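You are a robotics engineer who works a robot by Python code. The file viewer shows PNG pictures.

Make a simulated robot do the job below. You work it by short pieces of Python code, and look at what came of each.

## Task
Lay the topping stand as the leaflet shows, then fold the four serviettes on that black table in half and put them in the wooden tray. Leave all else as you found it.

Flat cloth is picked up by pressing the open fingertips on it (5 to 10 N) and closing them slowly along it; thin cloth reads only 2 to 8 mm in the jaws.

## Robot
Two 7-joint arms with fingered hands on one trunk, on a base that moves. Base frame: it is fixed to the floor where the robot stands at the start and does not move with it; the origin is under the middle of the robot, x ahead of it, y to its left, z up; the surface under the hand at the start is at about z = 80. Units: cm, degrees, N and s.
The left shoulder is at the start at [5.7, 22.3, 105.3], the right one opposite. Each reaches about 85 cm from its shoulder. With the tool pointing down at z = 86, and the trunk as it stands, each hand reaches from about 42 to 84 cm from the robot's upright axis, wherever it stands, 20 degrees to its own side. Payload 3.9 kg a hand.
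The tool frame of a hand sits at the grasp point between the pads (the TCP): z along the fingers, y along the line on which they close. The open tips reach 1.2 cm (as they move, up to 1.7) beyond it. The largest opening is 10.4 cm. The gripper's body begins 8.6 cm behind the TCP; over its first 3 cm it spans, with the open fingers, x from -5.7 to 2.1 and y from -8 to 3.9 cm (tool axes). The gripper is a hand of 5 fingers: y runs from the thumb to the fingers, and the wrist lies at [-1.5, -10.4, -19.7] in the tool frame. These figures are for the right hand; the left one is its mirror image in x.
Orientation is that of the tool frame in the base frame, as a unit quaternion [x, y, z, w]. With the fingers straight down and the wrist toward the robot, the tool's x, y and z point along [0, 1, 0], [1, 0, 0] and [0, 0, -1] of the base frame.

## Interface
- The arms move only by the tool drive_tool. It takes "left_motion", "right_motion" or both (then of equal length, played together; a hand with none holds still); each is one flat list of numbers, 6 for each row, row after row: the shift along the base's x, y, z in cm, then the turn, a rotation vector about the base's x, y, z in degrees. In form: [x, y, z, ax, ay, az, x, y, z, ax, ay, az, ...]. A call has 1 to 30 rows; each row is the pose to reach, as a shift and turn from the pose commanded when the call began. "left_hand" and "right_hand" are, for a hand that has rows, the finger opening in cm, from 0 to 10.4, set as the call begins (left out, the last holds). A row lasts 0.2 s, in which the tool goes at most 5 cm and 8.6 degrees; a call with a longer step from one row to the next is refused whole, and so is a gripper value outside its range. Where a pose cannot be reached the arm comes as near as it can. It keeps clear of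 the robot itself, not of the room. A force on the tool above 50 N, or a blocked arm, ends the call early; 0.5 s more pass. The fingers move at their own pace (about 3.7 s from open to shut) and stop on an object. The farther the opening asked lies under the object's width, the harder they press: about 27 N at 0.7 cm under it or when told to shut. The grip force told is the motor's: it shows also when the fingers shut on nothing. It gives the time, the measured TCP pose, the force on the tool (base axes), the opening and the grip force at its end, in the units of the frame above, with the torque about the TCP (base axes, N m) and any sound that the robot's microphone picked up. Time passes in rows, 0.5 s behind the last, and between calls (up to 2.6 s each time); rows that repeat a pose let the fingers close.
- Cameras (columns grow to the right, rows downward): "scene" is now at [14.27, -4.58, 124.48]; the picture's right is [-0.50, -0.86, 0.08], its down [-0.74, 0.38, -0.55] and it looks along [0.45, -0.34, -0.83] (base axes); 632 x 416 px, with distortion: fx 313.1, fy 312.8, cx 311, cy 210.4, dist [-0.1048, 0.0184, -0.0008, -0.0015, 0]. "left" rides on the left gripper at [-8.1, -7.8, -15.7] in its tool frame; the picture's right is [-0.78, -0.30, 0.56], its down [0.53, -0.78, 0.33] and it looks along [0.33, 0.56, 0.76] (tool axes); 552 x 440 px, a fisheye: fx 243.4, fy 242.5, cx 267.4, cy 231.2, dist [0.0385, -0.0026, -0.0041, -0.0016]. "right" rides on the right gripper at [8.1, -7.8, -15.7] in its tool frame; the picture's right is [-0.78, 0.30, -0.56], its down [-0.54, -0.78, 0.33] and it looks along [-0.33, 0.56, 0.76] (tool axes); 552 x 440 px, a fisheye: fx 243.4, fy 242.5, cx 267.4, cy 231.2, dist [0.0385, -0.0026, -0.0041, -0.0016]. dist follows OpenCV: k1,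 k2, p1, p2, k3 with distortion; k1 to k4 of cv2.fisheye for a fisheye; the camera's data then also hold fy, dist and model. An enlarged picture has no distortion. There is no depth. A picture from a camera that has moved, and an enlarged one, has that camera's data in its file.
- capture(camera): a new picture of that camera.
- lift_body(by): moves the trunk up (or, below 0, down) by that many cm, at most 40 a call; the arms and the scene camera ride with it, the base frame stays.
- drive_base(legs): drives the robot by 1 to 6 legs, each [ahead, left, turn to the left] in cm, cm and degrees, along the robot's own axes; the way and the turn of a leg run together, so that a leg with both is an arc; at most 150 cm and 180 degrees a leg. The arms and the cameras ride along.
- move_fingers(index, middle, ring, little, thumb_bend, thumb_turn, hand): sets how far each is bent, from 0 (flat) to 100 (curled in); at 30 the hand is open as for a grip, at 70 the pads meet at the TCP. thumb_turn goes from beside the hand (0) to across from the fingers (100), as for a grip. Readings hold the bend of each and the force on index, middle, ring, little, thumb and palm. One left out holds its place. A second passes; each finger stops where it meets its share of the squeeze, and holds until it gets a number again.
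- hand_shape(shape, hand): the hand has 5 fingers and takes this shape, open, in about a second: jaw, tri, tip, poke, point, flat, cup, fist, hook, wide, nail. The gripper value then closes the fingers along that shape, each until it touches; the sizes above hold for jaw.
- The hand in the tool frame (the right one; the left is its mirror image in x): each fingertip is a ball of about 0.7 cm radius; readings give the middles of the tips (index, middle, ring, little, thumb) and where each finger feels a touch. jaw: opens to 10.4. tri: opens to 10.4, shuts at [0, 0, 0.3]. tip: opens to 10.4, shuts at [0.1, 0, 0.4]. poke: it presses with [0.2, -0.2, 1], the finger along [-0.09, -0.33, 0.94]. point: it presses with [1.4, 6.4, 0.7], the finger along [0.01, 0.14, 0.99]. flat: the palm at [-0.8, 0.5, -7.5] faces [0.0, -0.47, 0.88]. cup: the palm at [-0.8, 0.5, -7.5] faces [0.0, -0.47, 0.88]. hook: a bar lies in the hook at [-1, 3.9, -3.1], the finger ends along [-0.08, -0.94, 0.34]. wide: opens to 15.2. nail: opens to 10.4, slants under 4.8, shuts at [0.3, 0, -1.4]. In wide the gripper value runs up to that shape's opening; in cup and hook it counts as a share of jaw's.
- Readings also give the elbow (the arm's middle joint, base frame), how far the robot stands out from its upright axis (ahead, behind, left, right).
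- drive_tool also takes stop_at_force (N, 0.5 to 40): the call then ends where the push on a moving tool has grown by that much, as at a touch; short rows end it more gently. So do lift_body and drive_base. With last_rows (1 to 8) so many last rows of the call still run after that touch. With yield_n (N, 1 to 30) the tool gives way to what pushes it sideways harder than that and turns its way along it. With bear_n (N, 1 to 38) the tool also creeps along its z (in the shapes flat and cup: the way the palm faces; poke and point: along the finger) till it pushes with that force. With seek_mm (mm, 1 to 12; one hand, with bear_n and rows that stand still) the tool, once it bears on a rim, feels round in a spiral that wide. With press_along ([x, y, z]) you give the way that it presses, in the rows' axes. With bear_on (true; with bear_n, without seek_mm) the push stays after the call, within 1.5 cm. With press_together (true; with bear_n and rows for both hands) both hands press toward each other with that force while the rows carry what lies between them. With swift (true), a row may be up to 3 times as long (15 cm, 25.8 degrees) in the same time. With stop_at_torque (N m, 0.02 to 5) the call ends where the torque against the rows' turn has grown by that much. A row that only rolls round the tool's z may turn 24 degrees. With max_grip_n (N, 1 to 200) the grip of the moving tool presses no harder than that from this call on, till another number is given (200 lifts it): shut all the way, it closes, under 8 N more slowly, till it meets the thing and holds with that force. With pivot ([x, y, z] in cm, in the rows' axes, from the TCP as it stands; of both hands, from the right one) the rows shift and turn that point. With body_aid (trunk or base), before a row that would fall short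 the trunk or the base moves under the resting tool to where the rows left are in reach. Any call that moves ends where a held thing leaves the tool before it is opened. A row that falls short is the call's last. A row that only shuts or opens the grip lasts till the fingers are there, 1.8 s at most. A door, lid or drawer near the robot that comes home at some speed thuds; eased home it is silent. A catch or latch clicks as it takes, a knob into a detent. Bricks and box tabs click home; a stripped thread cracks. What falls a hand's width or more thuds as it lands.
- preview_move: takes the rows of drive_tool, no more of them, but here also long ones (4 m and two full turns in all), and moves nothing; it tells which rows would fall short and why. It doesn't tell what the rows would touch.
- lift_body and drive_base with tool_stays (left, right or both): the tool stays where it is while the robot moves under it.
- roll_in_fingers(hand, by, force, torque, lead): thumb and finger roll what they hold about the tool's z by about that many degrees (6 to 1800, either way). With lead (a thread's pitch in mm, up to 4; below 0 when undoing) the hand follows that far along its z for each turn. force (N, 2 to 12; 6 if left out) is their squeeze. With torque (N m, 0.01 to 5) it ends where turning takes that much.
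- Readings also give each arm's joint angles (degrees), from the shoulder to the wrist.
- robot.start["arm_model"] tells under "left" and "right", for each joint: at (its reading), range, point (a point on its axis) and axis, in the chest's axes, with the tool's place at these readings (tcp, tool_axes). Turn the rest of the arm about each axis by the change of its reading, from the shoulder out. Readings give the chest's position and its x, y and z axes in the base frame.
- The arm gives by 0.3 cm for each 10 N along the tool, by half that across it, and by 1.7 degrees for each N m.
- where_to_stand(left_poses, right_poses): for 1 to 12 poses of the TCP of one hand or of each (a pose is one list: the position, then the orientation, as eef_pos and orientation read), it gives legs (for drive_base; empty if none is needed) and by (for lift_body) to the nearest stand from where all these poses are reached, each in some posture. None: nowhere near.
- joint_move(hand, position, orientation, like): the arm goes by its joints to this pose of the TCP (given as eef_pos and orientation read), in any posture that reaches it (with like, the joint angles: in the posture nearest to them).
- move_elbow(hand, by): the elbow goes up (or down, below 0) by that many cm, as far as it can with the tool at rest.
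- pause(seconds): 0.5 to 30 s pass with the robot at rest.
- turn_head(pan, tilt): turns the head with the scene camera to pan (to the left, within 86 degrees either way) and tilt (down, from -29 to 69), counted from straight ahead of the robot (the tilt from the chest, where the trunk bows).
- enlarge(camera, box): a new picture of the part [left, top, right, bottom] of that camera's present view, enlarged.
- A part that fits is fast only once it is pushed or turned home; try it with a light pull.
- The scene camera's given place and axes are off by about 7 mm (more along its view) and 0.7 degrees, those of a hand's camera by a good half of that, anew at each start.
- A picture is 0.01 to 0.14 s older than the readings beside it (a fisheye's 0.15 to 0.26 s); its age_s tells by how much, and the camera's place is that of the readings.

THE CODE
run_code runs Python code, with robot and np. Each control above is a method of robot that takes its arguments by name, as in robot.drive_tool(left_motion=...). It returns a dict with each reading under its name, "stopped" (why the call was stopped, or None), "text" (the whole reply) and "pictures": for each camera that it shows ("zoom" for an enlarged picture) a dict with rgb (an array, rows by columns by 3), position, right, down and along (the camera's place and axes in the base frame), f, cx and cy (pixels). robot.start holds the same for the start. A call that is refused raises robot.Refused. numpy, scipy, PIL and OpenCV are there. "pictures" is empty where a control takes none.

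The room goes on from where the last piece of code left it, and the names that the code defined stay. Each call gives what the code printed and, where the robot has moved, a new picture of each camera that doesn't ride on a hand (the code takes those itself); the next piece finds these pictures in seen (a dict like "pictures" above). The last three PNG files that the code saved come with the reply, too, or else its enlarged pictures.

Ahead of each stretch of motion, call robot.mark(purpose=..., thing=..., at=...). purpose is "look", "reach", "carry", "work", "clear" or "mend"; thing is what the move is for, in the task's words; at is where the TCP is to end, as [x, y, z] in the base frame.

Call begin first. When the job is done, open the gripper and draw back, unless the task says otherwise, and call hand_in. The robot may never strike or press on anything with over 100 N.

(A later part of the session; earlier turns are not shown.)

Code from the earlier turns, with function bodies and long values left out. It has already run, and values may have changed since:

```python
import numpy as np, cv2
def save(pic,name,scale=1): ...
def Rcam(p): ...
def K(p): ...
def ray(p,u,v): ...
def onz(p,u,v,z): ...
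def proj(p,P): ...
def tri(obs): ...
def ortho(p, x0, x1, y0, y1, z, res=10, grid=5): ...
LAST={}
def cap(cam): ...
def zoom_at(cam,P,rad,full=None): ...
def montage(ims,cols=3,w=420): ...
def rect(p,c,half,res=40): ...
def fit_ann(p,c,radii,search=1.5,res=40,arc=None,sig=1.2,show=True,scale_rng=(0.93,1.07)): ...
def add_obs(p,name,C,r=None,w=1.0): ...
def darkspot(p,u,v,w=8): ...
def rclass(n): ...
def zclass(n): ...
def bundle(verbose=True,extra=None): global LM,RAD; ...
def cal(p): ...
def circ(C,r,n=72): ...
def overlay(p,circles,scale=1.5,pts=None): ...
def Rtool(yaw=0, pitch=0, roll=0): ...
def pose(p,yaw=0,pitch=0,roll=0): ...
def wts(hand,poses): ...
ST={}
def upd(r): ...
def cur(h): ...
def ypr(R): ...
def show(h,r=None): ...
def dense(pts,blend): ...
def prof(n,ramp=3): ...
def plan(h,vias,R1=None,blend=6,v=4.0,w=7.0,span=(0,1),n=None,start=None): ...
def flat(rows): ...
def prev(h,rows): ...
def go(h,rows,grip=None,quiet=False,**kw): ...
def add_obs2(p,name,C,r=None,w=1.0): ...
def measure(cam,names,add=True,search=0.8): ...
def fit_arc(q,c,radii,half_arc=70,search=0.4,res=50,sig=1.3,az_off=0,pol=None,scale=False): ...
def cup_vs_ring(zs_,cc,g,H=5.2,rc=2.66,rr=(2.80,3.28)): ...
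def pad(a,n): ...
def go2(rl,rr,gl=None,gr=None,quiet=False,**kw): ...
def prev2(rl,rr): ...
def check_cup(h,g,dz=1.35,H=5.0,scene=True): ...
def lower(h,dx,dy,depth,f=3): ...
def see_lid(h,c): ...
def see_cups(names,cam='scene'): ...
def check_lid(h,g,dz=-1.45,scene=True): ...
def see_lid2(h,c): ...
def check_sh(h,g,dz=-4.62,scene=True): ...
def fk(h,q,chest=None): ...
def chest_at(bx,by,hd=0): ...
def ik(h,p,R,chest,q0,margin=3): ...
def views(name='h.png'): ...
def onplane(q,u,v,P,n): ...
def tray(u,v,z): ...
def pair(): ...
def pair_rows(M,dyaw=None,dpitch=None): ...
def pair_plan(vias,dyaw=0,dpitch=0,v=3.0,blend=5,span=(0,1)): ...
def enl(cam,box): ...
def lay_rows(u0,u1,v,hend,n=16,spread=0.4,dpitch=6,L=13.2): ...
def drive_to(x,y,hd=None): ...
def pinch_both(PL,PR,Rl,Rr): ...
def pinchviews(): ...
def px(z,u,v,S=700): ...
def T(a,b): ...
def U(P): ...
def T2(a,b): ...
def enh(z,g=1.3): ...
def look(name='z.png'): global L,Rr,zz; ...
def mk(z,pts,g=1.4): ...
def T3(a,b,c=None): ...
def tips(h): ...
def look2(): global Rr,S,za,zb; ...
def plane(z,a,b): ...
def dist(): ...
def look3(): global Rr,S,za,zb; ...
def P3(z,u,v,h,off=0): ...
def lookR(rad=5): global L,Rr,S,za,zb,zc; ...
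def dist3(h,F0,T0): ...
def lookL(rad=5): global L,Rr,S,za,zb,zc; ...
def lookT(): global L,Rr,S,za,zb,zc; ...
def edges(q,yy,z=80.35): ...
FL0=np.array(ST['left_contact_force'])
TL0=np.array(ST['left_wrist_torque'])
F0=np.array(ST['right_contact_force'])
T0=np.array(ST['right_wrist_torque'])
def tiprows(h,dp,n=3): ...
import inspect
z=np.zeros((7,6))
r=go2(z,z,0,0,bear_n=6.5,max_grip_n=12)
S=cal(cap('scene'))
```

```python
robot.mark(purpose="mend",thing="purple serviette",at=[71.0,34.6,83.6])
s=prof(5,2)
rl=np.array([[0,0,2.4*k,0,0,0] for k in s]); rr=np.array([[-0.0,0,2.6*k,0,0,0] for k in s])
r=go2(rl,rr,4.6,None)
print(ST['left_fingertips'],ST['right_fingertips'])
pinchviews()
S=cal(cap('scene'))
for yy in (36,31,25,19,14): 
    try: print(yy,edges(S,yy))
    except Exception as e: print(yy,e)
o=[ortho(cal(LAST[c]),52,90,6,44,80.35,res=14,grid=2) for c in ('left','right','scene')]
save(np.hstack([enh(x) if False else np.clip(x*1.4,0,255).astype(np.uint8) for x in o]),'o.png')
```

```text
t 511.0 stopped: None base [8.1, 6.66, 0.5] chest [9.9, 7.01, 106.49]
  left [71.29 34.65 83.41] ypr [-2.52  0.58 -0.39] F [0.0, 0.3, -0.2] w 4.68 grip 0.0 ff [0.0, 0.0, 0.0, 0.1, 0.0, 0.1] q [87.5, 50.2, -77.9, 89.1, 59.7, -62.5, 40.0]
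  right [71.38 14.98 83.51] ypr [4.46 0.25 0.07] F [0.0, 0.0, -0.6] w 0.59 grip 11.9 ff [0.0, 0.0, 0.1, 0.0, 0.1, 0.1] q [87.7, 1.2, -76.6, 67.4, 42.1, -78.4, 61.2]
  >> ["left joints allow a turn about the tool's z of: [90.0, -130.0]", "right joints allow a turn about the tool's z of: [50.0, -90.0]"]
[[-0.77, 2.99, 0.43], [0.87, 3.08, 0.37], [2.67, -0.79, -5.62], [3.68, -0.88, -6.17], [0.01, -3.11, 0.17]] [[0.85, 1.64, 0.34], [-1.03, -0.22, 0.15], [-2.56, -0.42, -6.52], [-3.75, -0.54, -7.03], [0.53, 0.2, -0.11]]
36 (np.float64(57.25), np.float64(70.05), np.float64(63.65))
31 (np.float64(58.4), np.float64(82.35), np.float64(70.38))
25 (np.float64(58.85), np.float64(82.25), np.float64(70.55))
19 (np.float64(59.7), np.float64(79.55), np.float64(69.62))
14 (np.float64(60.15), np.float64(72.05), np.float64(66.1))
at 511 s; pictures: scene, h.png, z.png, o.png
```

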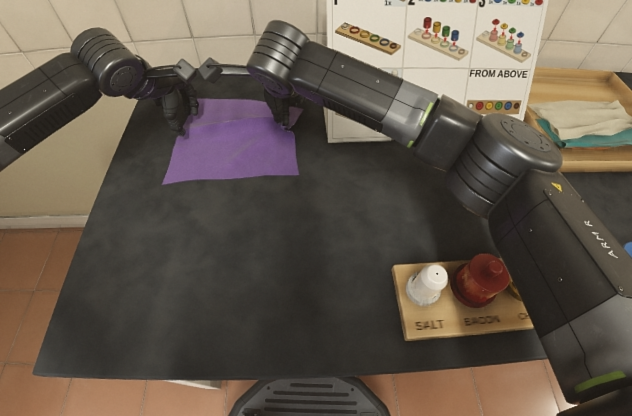

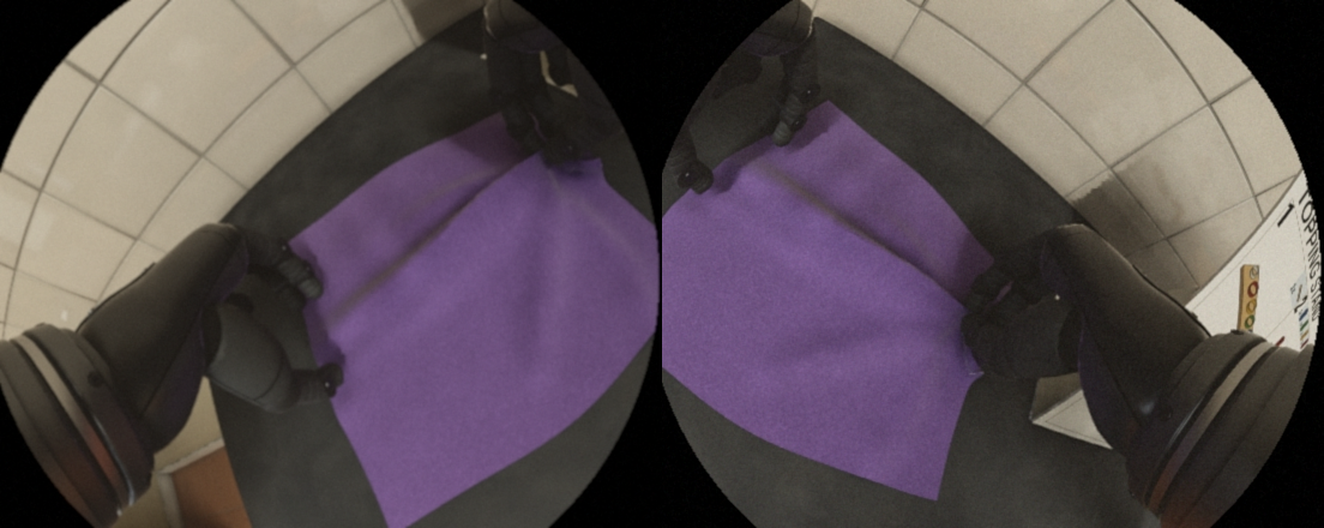

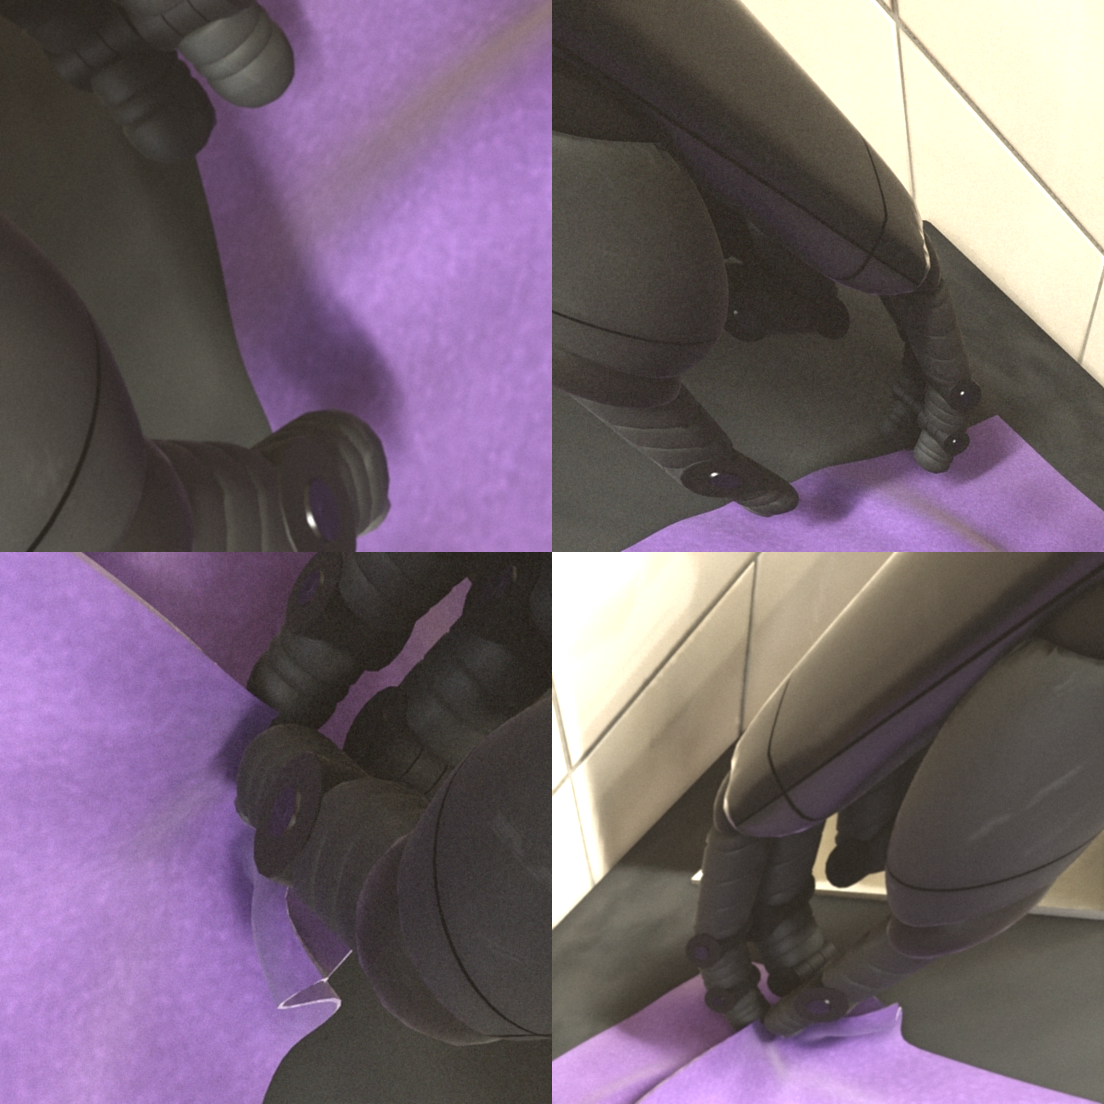

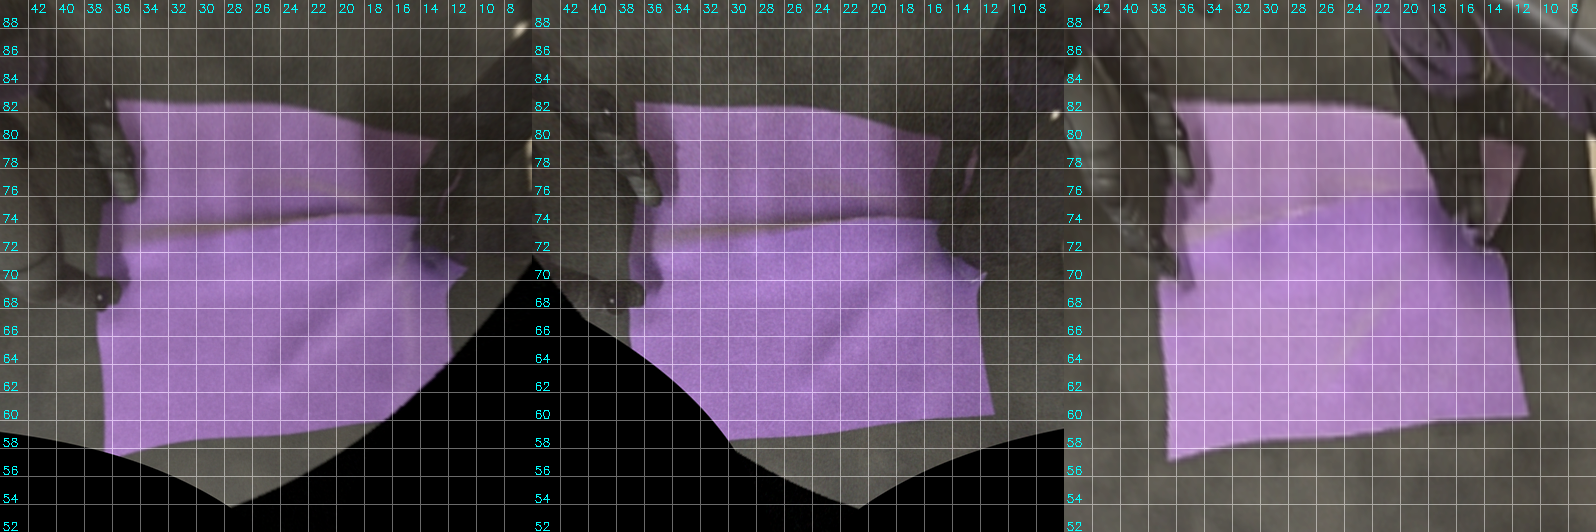

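```python
robot.mark(purpose="mend",thing="purple serviette",at=[70.6,34.4,81.3])
p,R=cur('left')
rows=plan('left',[np.array([70.6,34.4,82.0]),np.array([70.6,34.4,81.35])],Rtool(-4.5,0.6,0),blend=1,v=0.7)
print(np.round(rows,2))
r=go('left',rows,5.7)
dist3('left',FL0,TL0)
pinchviews()
```

```text
[[-0.05 -0.02 -0.11  0.02 -0.   -0.11]
 [-0.21 -0.08 -0.44  0.09 -0.01 -0.44]
 [-0.46 -0.17 -0.99  0.2  -0.02 -0.99]
 [-0.64 -0.23 -1.57  0.3  -0.04 -1.54]
 [-0.69 -0.25 -1.94  0.37 -0.05 -1.87]
 [-0.69 -0.25 -2.06  0.39 -0.05 -1.98]]
t 512.7 stopped: None base [8.1, 6.66, 0.5] chest [9.9, 7.01, 106.49]
  left [70.65 34.4  81.36] ypr [-4.3   0.89 -0.05] F [0.4, 0.3, 0.6] w 5.63 grip 0.0 ff [0.0, 0.0, 0.0, 0.0, 0.0, 0.1] q [85.1, 51.0, -78.4, 90.4, 58.1, -59.9, 39.8]
  >> ["left joints allow a turn about the tool's z of: [100.0, -130.0]"]
left F [0.4 0.2 0.5] fingers -0.6 thumb 1.1 z [81.09 80.98 80.93] D 7.25
at 513 s; pictures: scene, h.png, z.png
```

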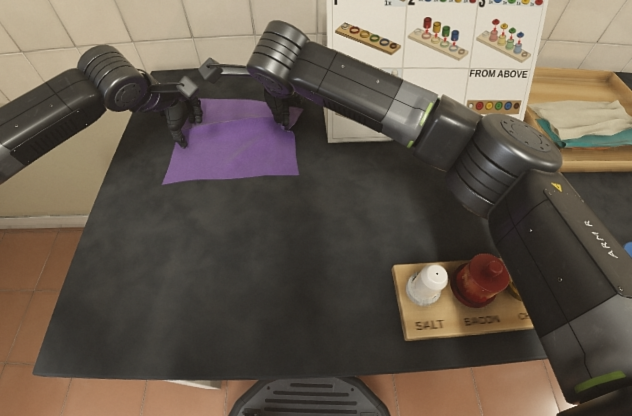

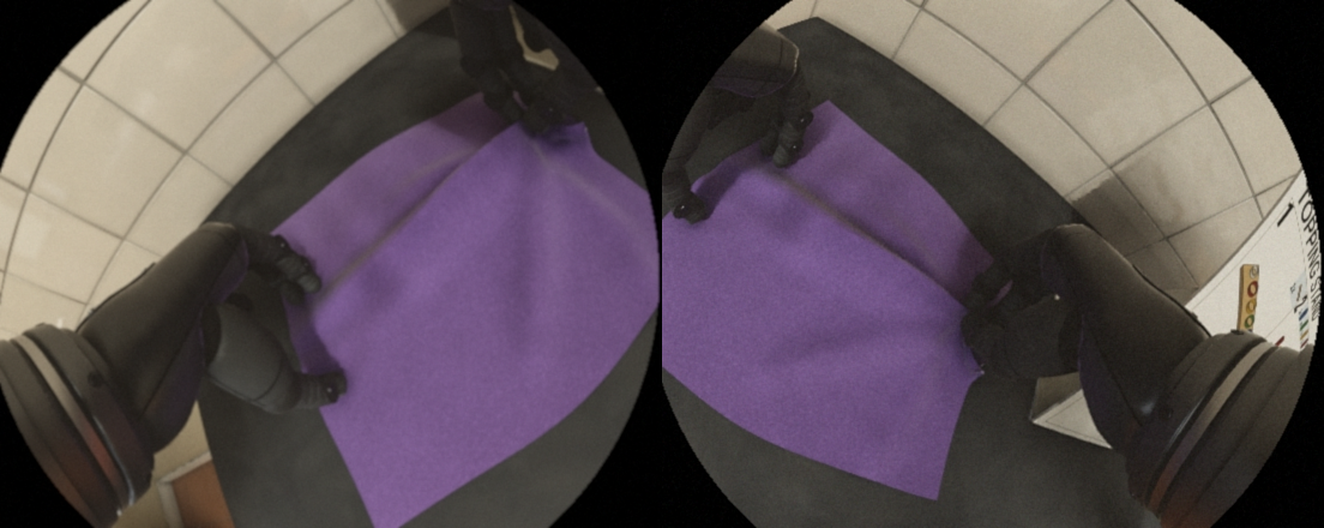

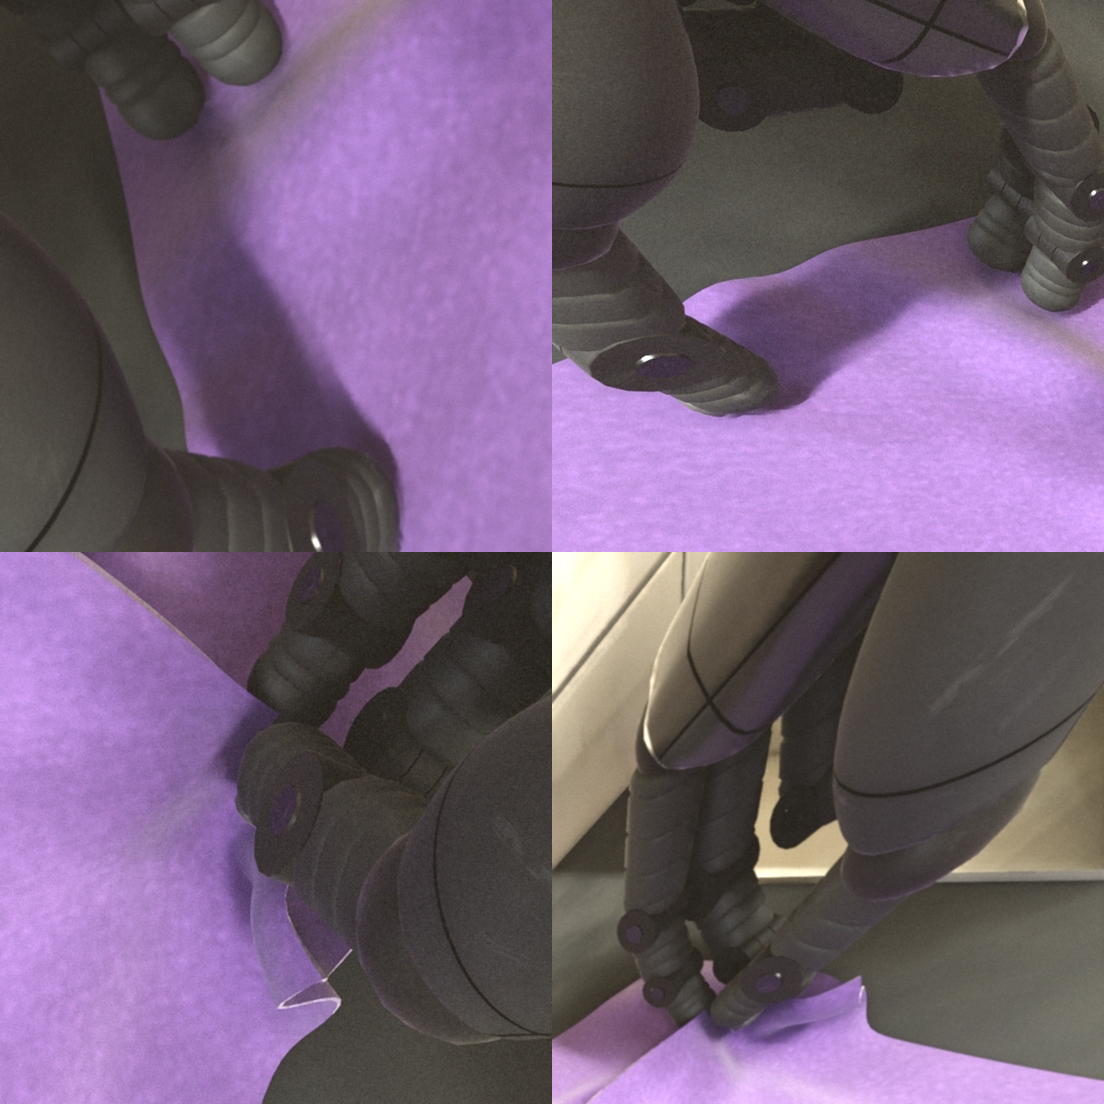

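```python
r=go('left',tiprows('left',-0.2,12),0,bear_n=5.5,max_grip_n=12)
print(ST['left_fingertips'],ST['right_fingertips'])
pinchviews()
S=cal(cap('scene'))
o=[ortho(cal(LAST[c]),52,90,6,44,80.35,res=14,grid=2) for c in ('left','right','scene')]
save(np.hstack([np.clip(x*1.4,0,255).astype(np.uint8) for x in o]),'o.png')
```

```text
t 515.7 stopped: None base [8.1, 6.66, 0.5] chest [9.86, 6.99, 106.49]
  left [70.62 34.31 81.16] ypr [-4.46  0.49  0.02] F [-0.9, -0.4, 3.8] w 1.93 grip 11.8 ff [0.0, 0.0, 0.1, 0.0, 0.0, 0.1] q [85.0, 50.7, -78.4, 90.1, 58.2, -60.1, 39.6]
  >> ["left joints allow a turn about the tool's z of: [100.0, -130.0]"]
[[-0.7, -0.07, 0.19], [0.92, 1.82, 0.22], [2.46, -0.67, -5.82], [3.65, -0.86, -6.41], [-0.11, -1.4, 0.08]] [[0.75, 1.59, 0.24], [-1.03, -0.22, 0.15], [-2.56, -0.42, -6.52], [-3.75, -0.54, -7.03], [0.53, 0.2, -0.11]]
at 516 s; pictures: scene, h.png, z.png, o.png
```

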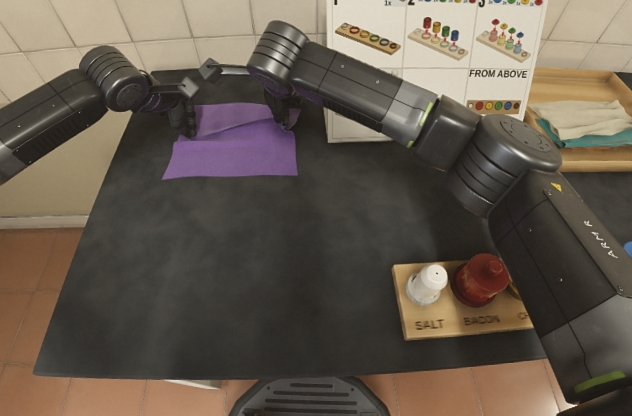

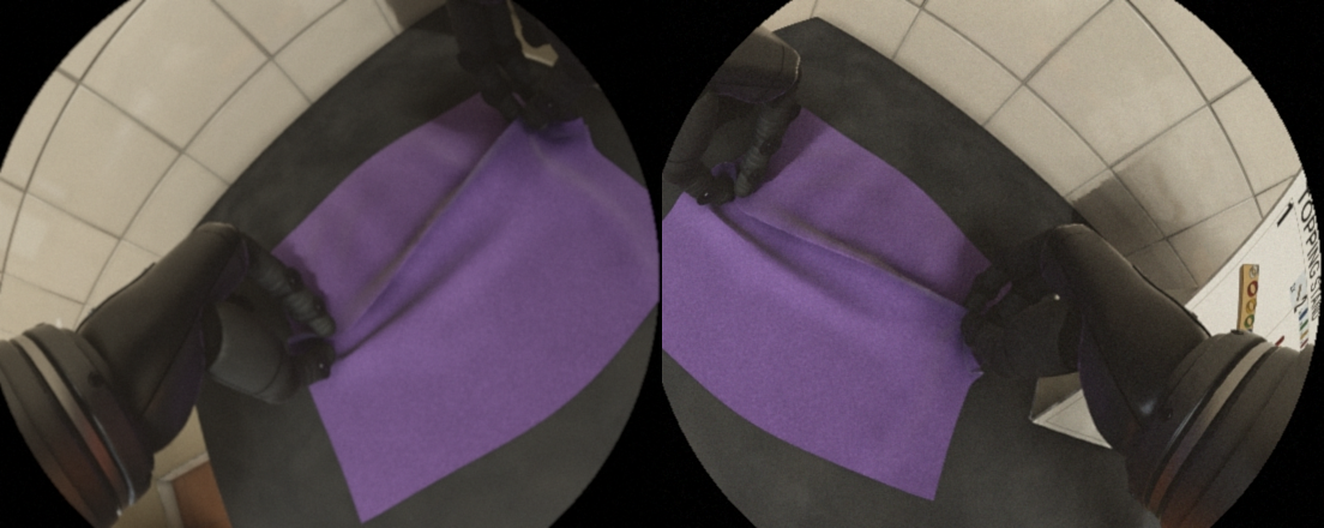

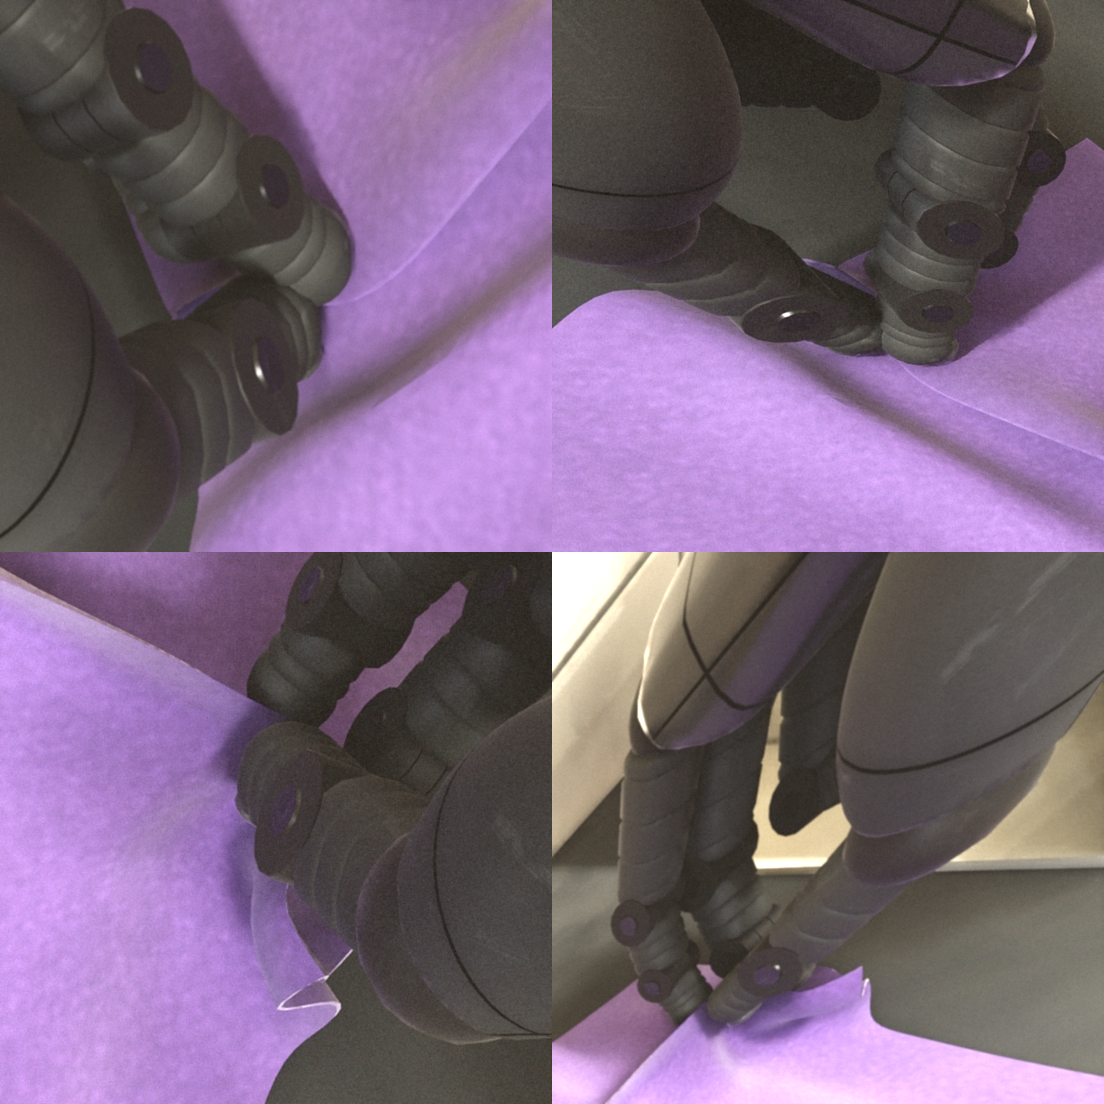

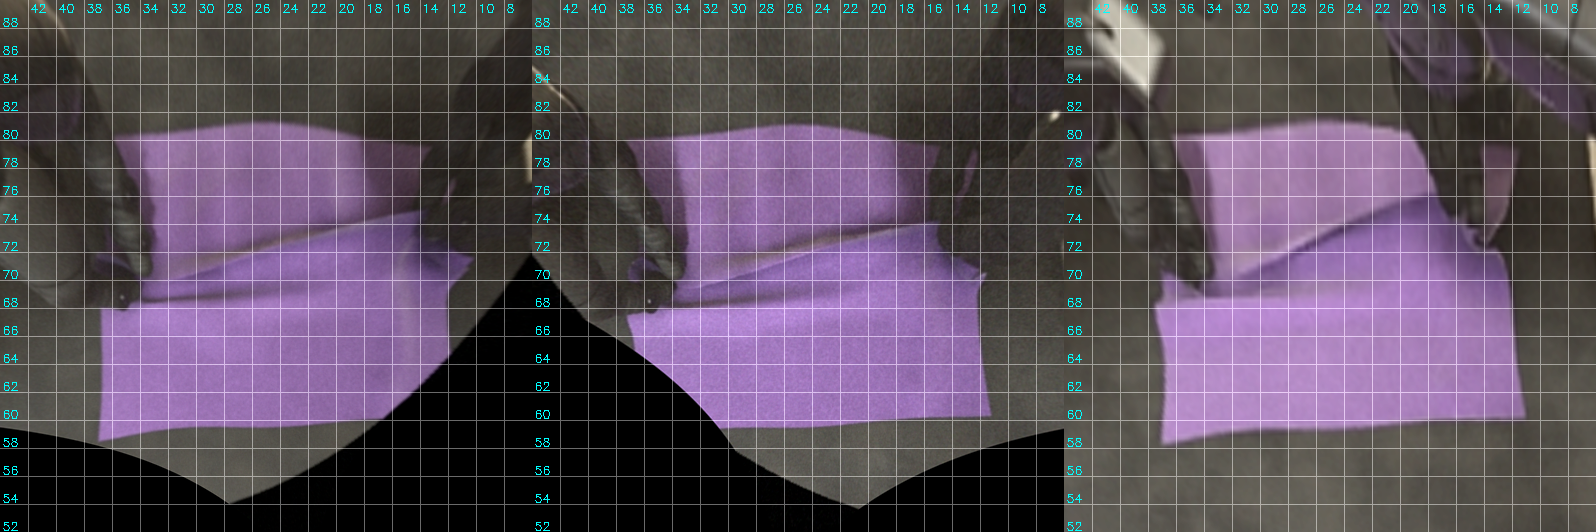

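```python
robot.mark(purpose="work",thing="purple serviette",at=[70.9,34.3,84.0])
s=prof(6,2)
r=go('left',np.array([[0.3*k,0,2.9*k,0,0,0] for k in s]))
print(ST['left_fingertips'],ST['right_fingertips'])
pinchviews()
S=cal(cap('scene'))
o=[ortho(cal(LAST[c]),52,90,6,44,80.35,res=14,grid=2) for c in ('left','right','scene')]
save(np.hstack([np.clip(x*1.4,0,255).astype(np.uint8) for x in o]),'o.png')
```

```text
t 518.1 stopped: None base [8.1, 6.66, 0.5] chest [9.9, 7.01, 106.49]
  left [70.88 34.41 83.91] ypr [-4.3  0.4  0.1] F [0.2, 0.1, -0.1] w 0.4 grip 11.6 ff [0.0, 0.0, 0.1, 0.0, 0.0, 0.1] q [87.4, 50.5, -76.9, 89.9, 60.5, -63.3, 38.0]
  >> ["left joints allow a turn about the tool's z of: [90.0, -130.0]"]
[[-0.7, -0.35, 0.22], [0.89, 0.75, 0.09], [2.57, -0.42, -6.57], [3.68, -0.58, -7.11], [0.31, -0.52, 0.03]] [[0.75, 1.59, 0.24], [-1.03, -0.22, 0.15], [-2.56, -0.42, -6.52], [-3.75, -0.54, -7.03], [0.53, 0.2, -0.11]]
at 518 s; pictures: scene, h.png, z.png, o.png
```

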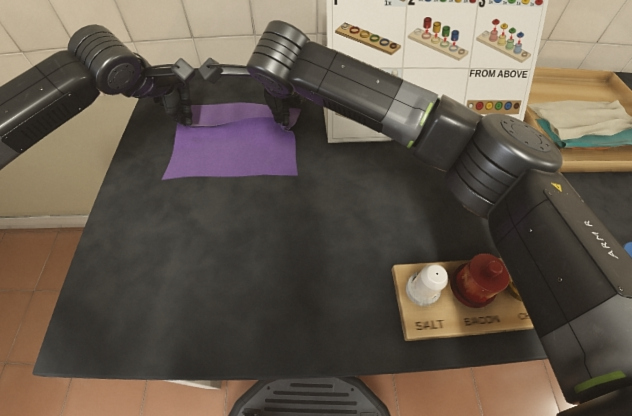

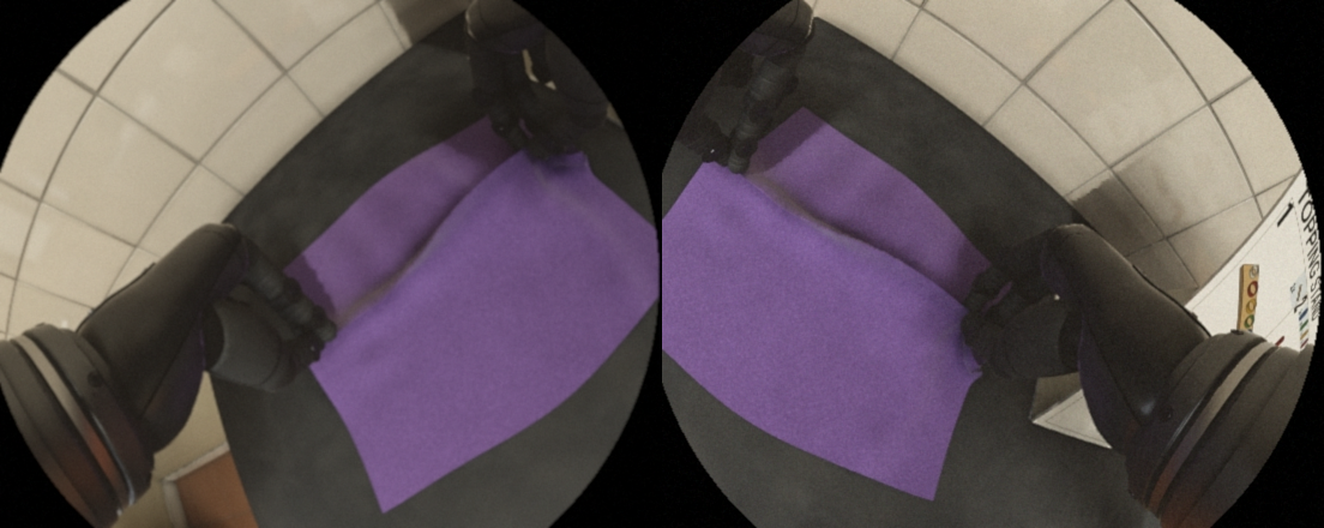

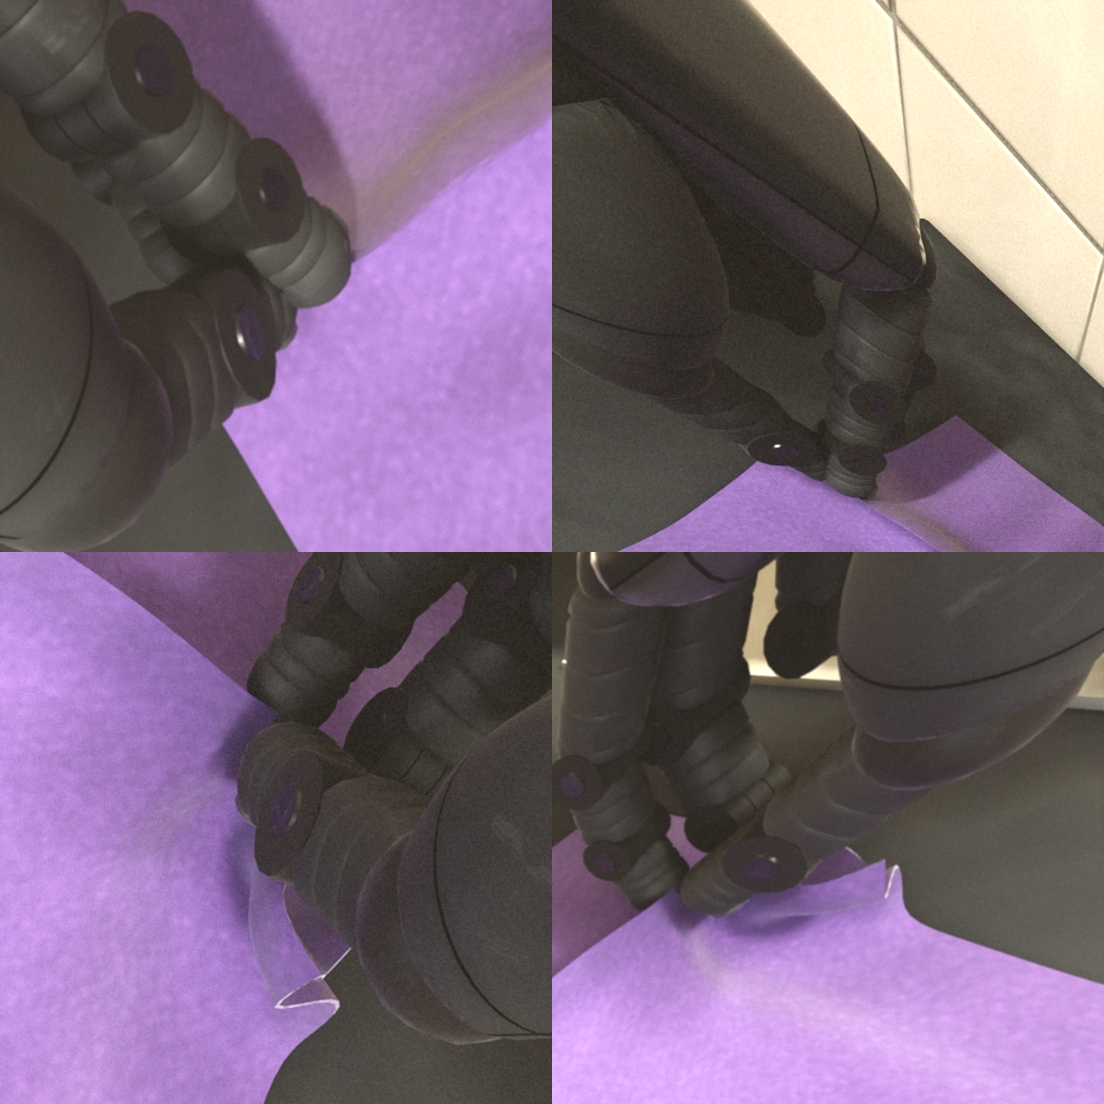

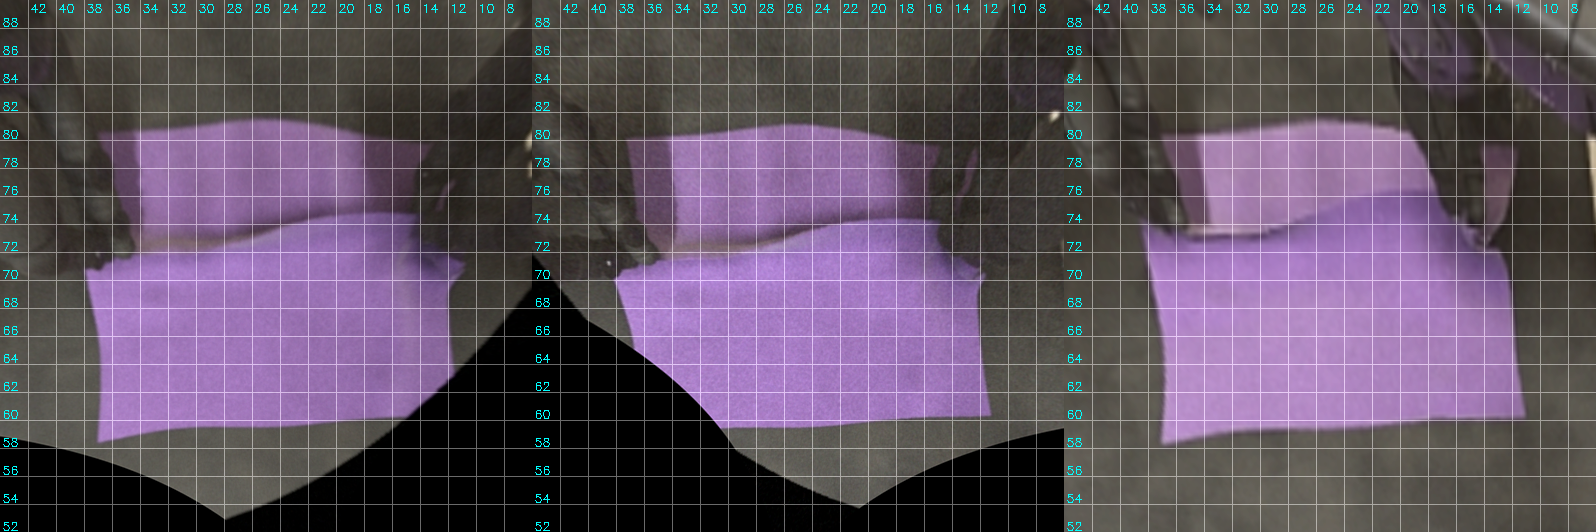

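```python
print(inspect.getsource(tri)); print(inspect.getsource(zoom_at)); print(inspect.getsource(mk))
S=cal(cap('scene')); L=cal(cap('left')); Rr=cal(cap('right'))
pl=cur('left')[0]-[0,0,1]
za=zoom_at('scene',pl,5,S); zb=zoom_at('right',pl,4,Rr); zc=zoom_at('left',pl,3,L); zd=zoom_at('scene',cur('right')[0]-[0,0,1],5,S)
save(np.clip(montage([za,zb,zc,zd],2,600)*1.7,0,255).astype(np.uint8),'z.png')
print(tri([(L,(260,304)),(Rr,(35.5,136))]) if True else 0)
```

```text
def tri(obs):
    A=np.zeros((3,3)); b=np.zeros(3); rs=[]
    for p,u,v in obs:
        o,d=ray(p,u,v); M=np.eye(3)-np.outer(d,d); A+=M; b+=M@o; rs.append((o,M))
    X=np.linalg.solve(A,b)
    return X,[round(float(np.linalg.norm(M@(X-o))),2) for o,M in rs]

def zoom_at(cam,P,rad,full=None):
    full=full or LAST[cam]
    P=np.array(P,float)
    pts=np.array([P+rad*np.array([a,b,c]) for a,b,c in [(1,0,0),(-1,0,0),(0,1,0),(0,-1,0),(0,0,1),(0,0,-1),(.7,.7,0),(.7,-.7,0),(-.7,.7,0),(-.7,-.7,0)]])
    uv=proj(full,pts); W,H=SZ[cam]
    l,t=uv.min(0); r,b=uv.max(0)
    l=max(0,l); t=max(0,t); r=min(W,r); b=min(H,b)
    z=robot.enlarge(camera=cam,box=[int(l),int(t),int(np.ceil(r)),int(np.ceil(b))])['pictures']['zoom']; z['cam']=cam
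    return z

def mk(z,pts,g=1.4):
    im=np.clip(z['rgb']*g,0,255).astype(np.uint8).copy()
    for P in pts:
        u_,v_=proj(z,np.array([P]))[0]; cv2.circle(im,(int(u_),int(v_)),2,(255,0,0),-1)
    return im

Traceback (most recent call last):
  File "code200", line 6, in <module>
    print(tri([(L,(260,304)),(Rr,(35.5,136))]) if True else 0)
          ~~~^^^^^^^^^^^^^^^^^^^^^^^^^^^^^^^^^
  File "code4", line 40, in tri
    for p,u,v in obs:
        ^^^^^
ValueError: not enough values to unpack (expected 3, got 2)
at 518 s; pictures: z.png
```

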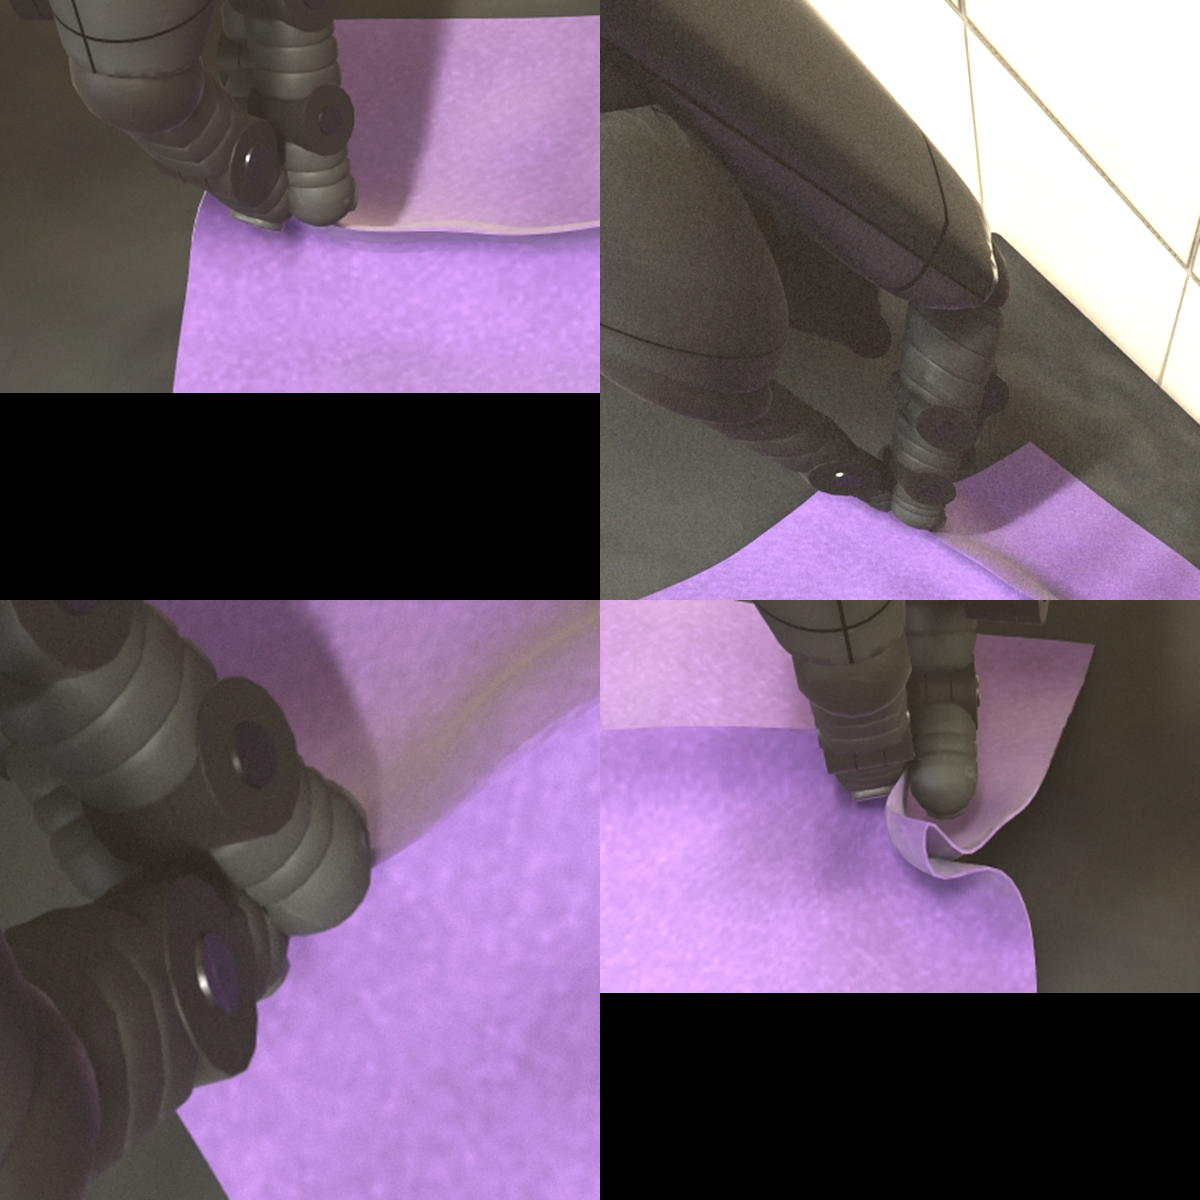

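```python
print(tri([(L,260,304),(Rr,35.5,136)]))
robot.mark(purpose="mend",thing="purple serviette",at=[70.2,34.3,81.7])
p,R=cur('left')
d=np.array([70.2,34.3,81.7])-p
rows=np.array([np.r_[d[0]*a,d[1]*a,d[2]*b,0,0,0] for a,b in zip([0.2,0.5,0.8,1,1,1,1,1],[0,0,0.03,0.15,0.4,0.7,0.92,1])])
r=go('left',rows,3.6)
S=cal(cap('scene')); L=cal(cap('left')); Rr=cal(cap('right'))
pl=cur('left')[0]
za=zoom_at('scene',pl,5,S); zb=zoom_at('right',pl,4,Rr); zc=zoom_at('left',pl,4,L)
save(np.clip(montage([za,zb,zc],3,500)*1.6,0,255).astype(np.uint8),'z.png')
```

```text
(array([69.52, 36.28, 82.5 ]), [0.19, 0.19])
t 520.1 stopped: None base [8.1, 6.66, 0.5] chest [9.9, 7.01, 106.49]
  left [70.24 34.26 81.63] ypr [-4.3  0.4  0.1] F [0.2, 0.3, 0.4] w 3.55 grip 0.0 ff [0.0, 0.1, 0.1, 0.0, 0.1, 0.0] q [84.8, 51.1, -77.4, 91.3, 58.0, -61.4, 39.8]
  >> ["left joints allow a turn about the tool's z of: [100.0, -140.0]"]
at 520 s; pictures: scene, z.png
```

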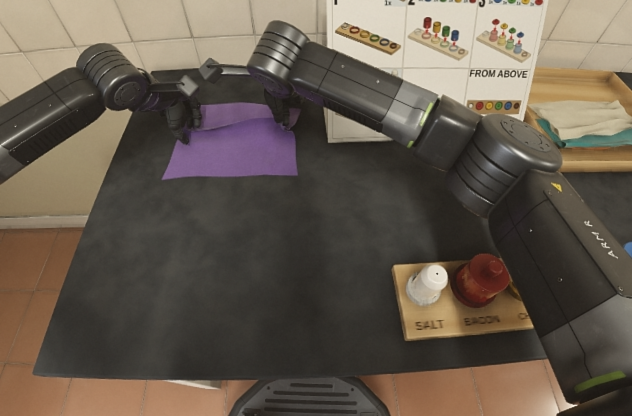

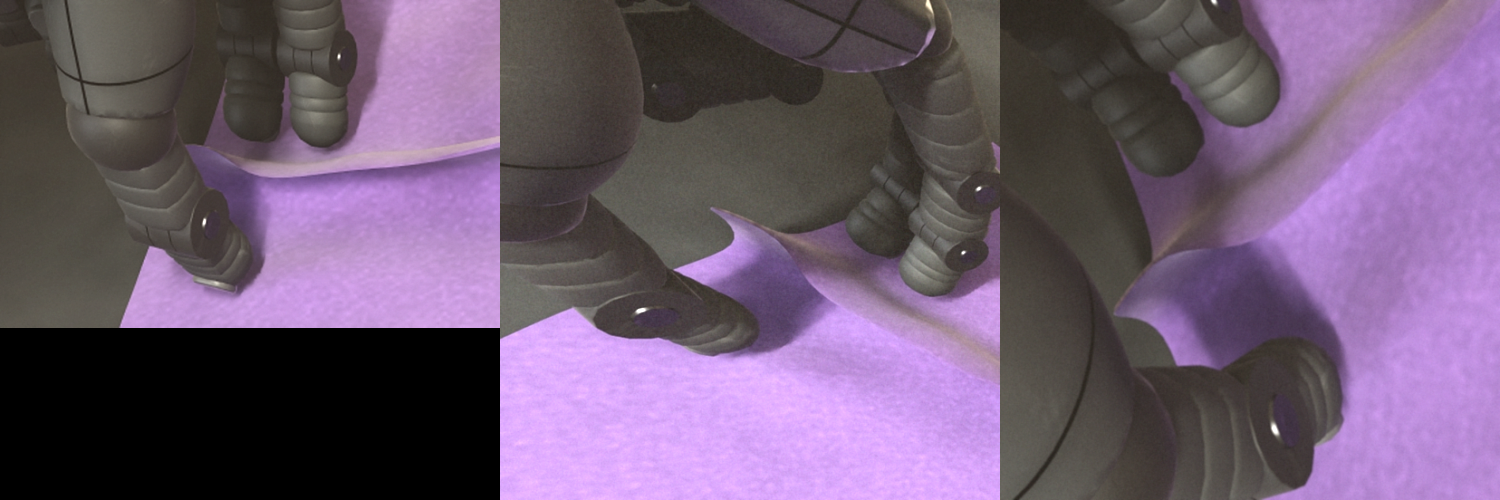

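```python
rows=np.array([[0,0,-0.22,0,0,0]]*8)
r=go('left',rows,0,max_grip_n=12)
print(ST['left_fingertips'])
if r['stopped'] is None:
    robot.mark(purpose="work",thing="purple serviette",at=[70.9,34.3,84.0])
    s=prof(6,2)
    r=go('left',np.array([[0.6*k,0,2.6*k,0,0,0] for k in s]))
    print(ST['left_fingertips'])
S=cal(cap('scene')); L=cal(cap('left')); Rr=cal(cap('right'))
pl=cur('left')[0]-[0,0,0.5]
za=zoom_at('scene',pl,5,S); zb=zoom_at('right',pl,4,Rr); zc=zoom_at('left',pl,4,L)
save(np.clip(montage([za,zb,zc],3,500)*1.6,0,255).astype(np.uint8),'z.png')
o=[ortho(q,52,90,6,44,80.35,res=14,grid=2) for q in (L,Rr,S)]
save(np.hstack([np.clip(x*1.4,0,255).astype(np.uint8) for x in o]),'o.png')
```

```text
t 522.1 stopped: None base [8.1, 6.66, 0.5] chest [9.85, 6.99, 106.49]
  left [70.24 34.23 81.62] ypr [-4.46  0.49  0.02] F [0.7, -0.7, 3.4] w 0.0 grip 12.2 ff [0.0, 0.0, 0.0, 0.0, 0.0, 0.0] q [84.6, 51.1, -77.3, 91.2, 58.0, -61.2, 39.8]
  >> ["left joints allow a turn about the tool's z of: [100.0, -130.0]"]
[[-0.98, 0.25, 0.41], [0.79, 0.19, 0.44], [2.48, -0.67, -5.66], [3.6, -0.83, -6.32], [0.02, -0.96, 0.34]]
t 523.8 stopped: None base [8.1, 6.66, 0.5] chest [9.9, 7.01, 106.49]
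  left [70.84 34.23 84.09] ypr [-4.46  0.4   0.1 ] F [0.0, -0.2, -0.2] w 0.0 grip 11.7 ff [0.0, 0.1, 0.1, 0.0, 0.0, 0.0] q [87.0, 50.3, -76.0, 90.2, 60.1, -64.0, 38.0]
  >> ["left joints allow a turn about the tool's z of: [100.0, -130.0]"]
[[-0.85, 0.17, 0.4], [0.72, 0.17, 0.39], [2.53, -0.36, -6.52], [3.73, -0.54, -7.06], [0.02, -0.96, 0.34]]
at 524 s; pictures: scene, z.png, o.png
```

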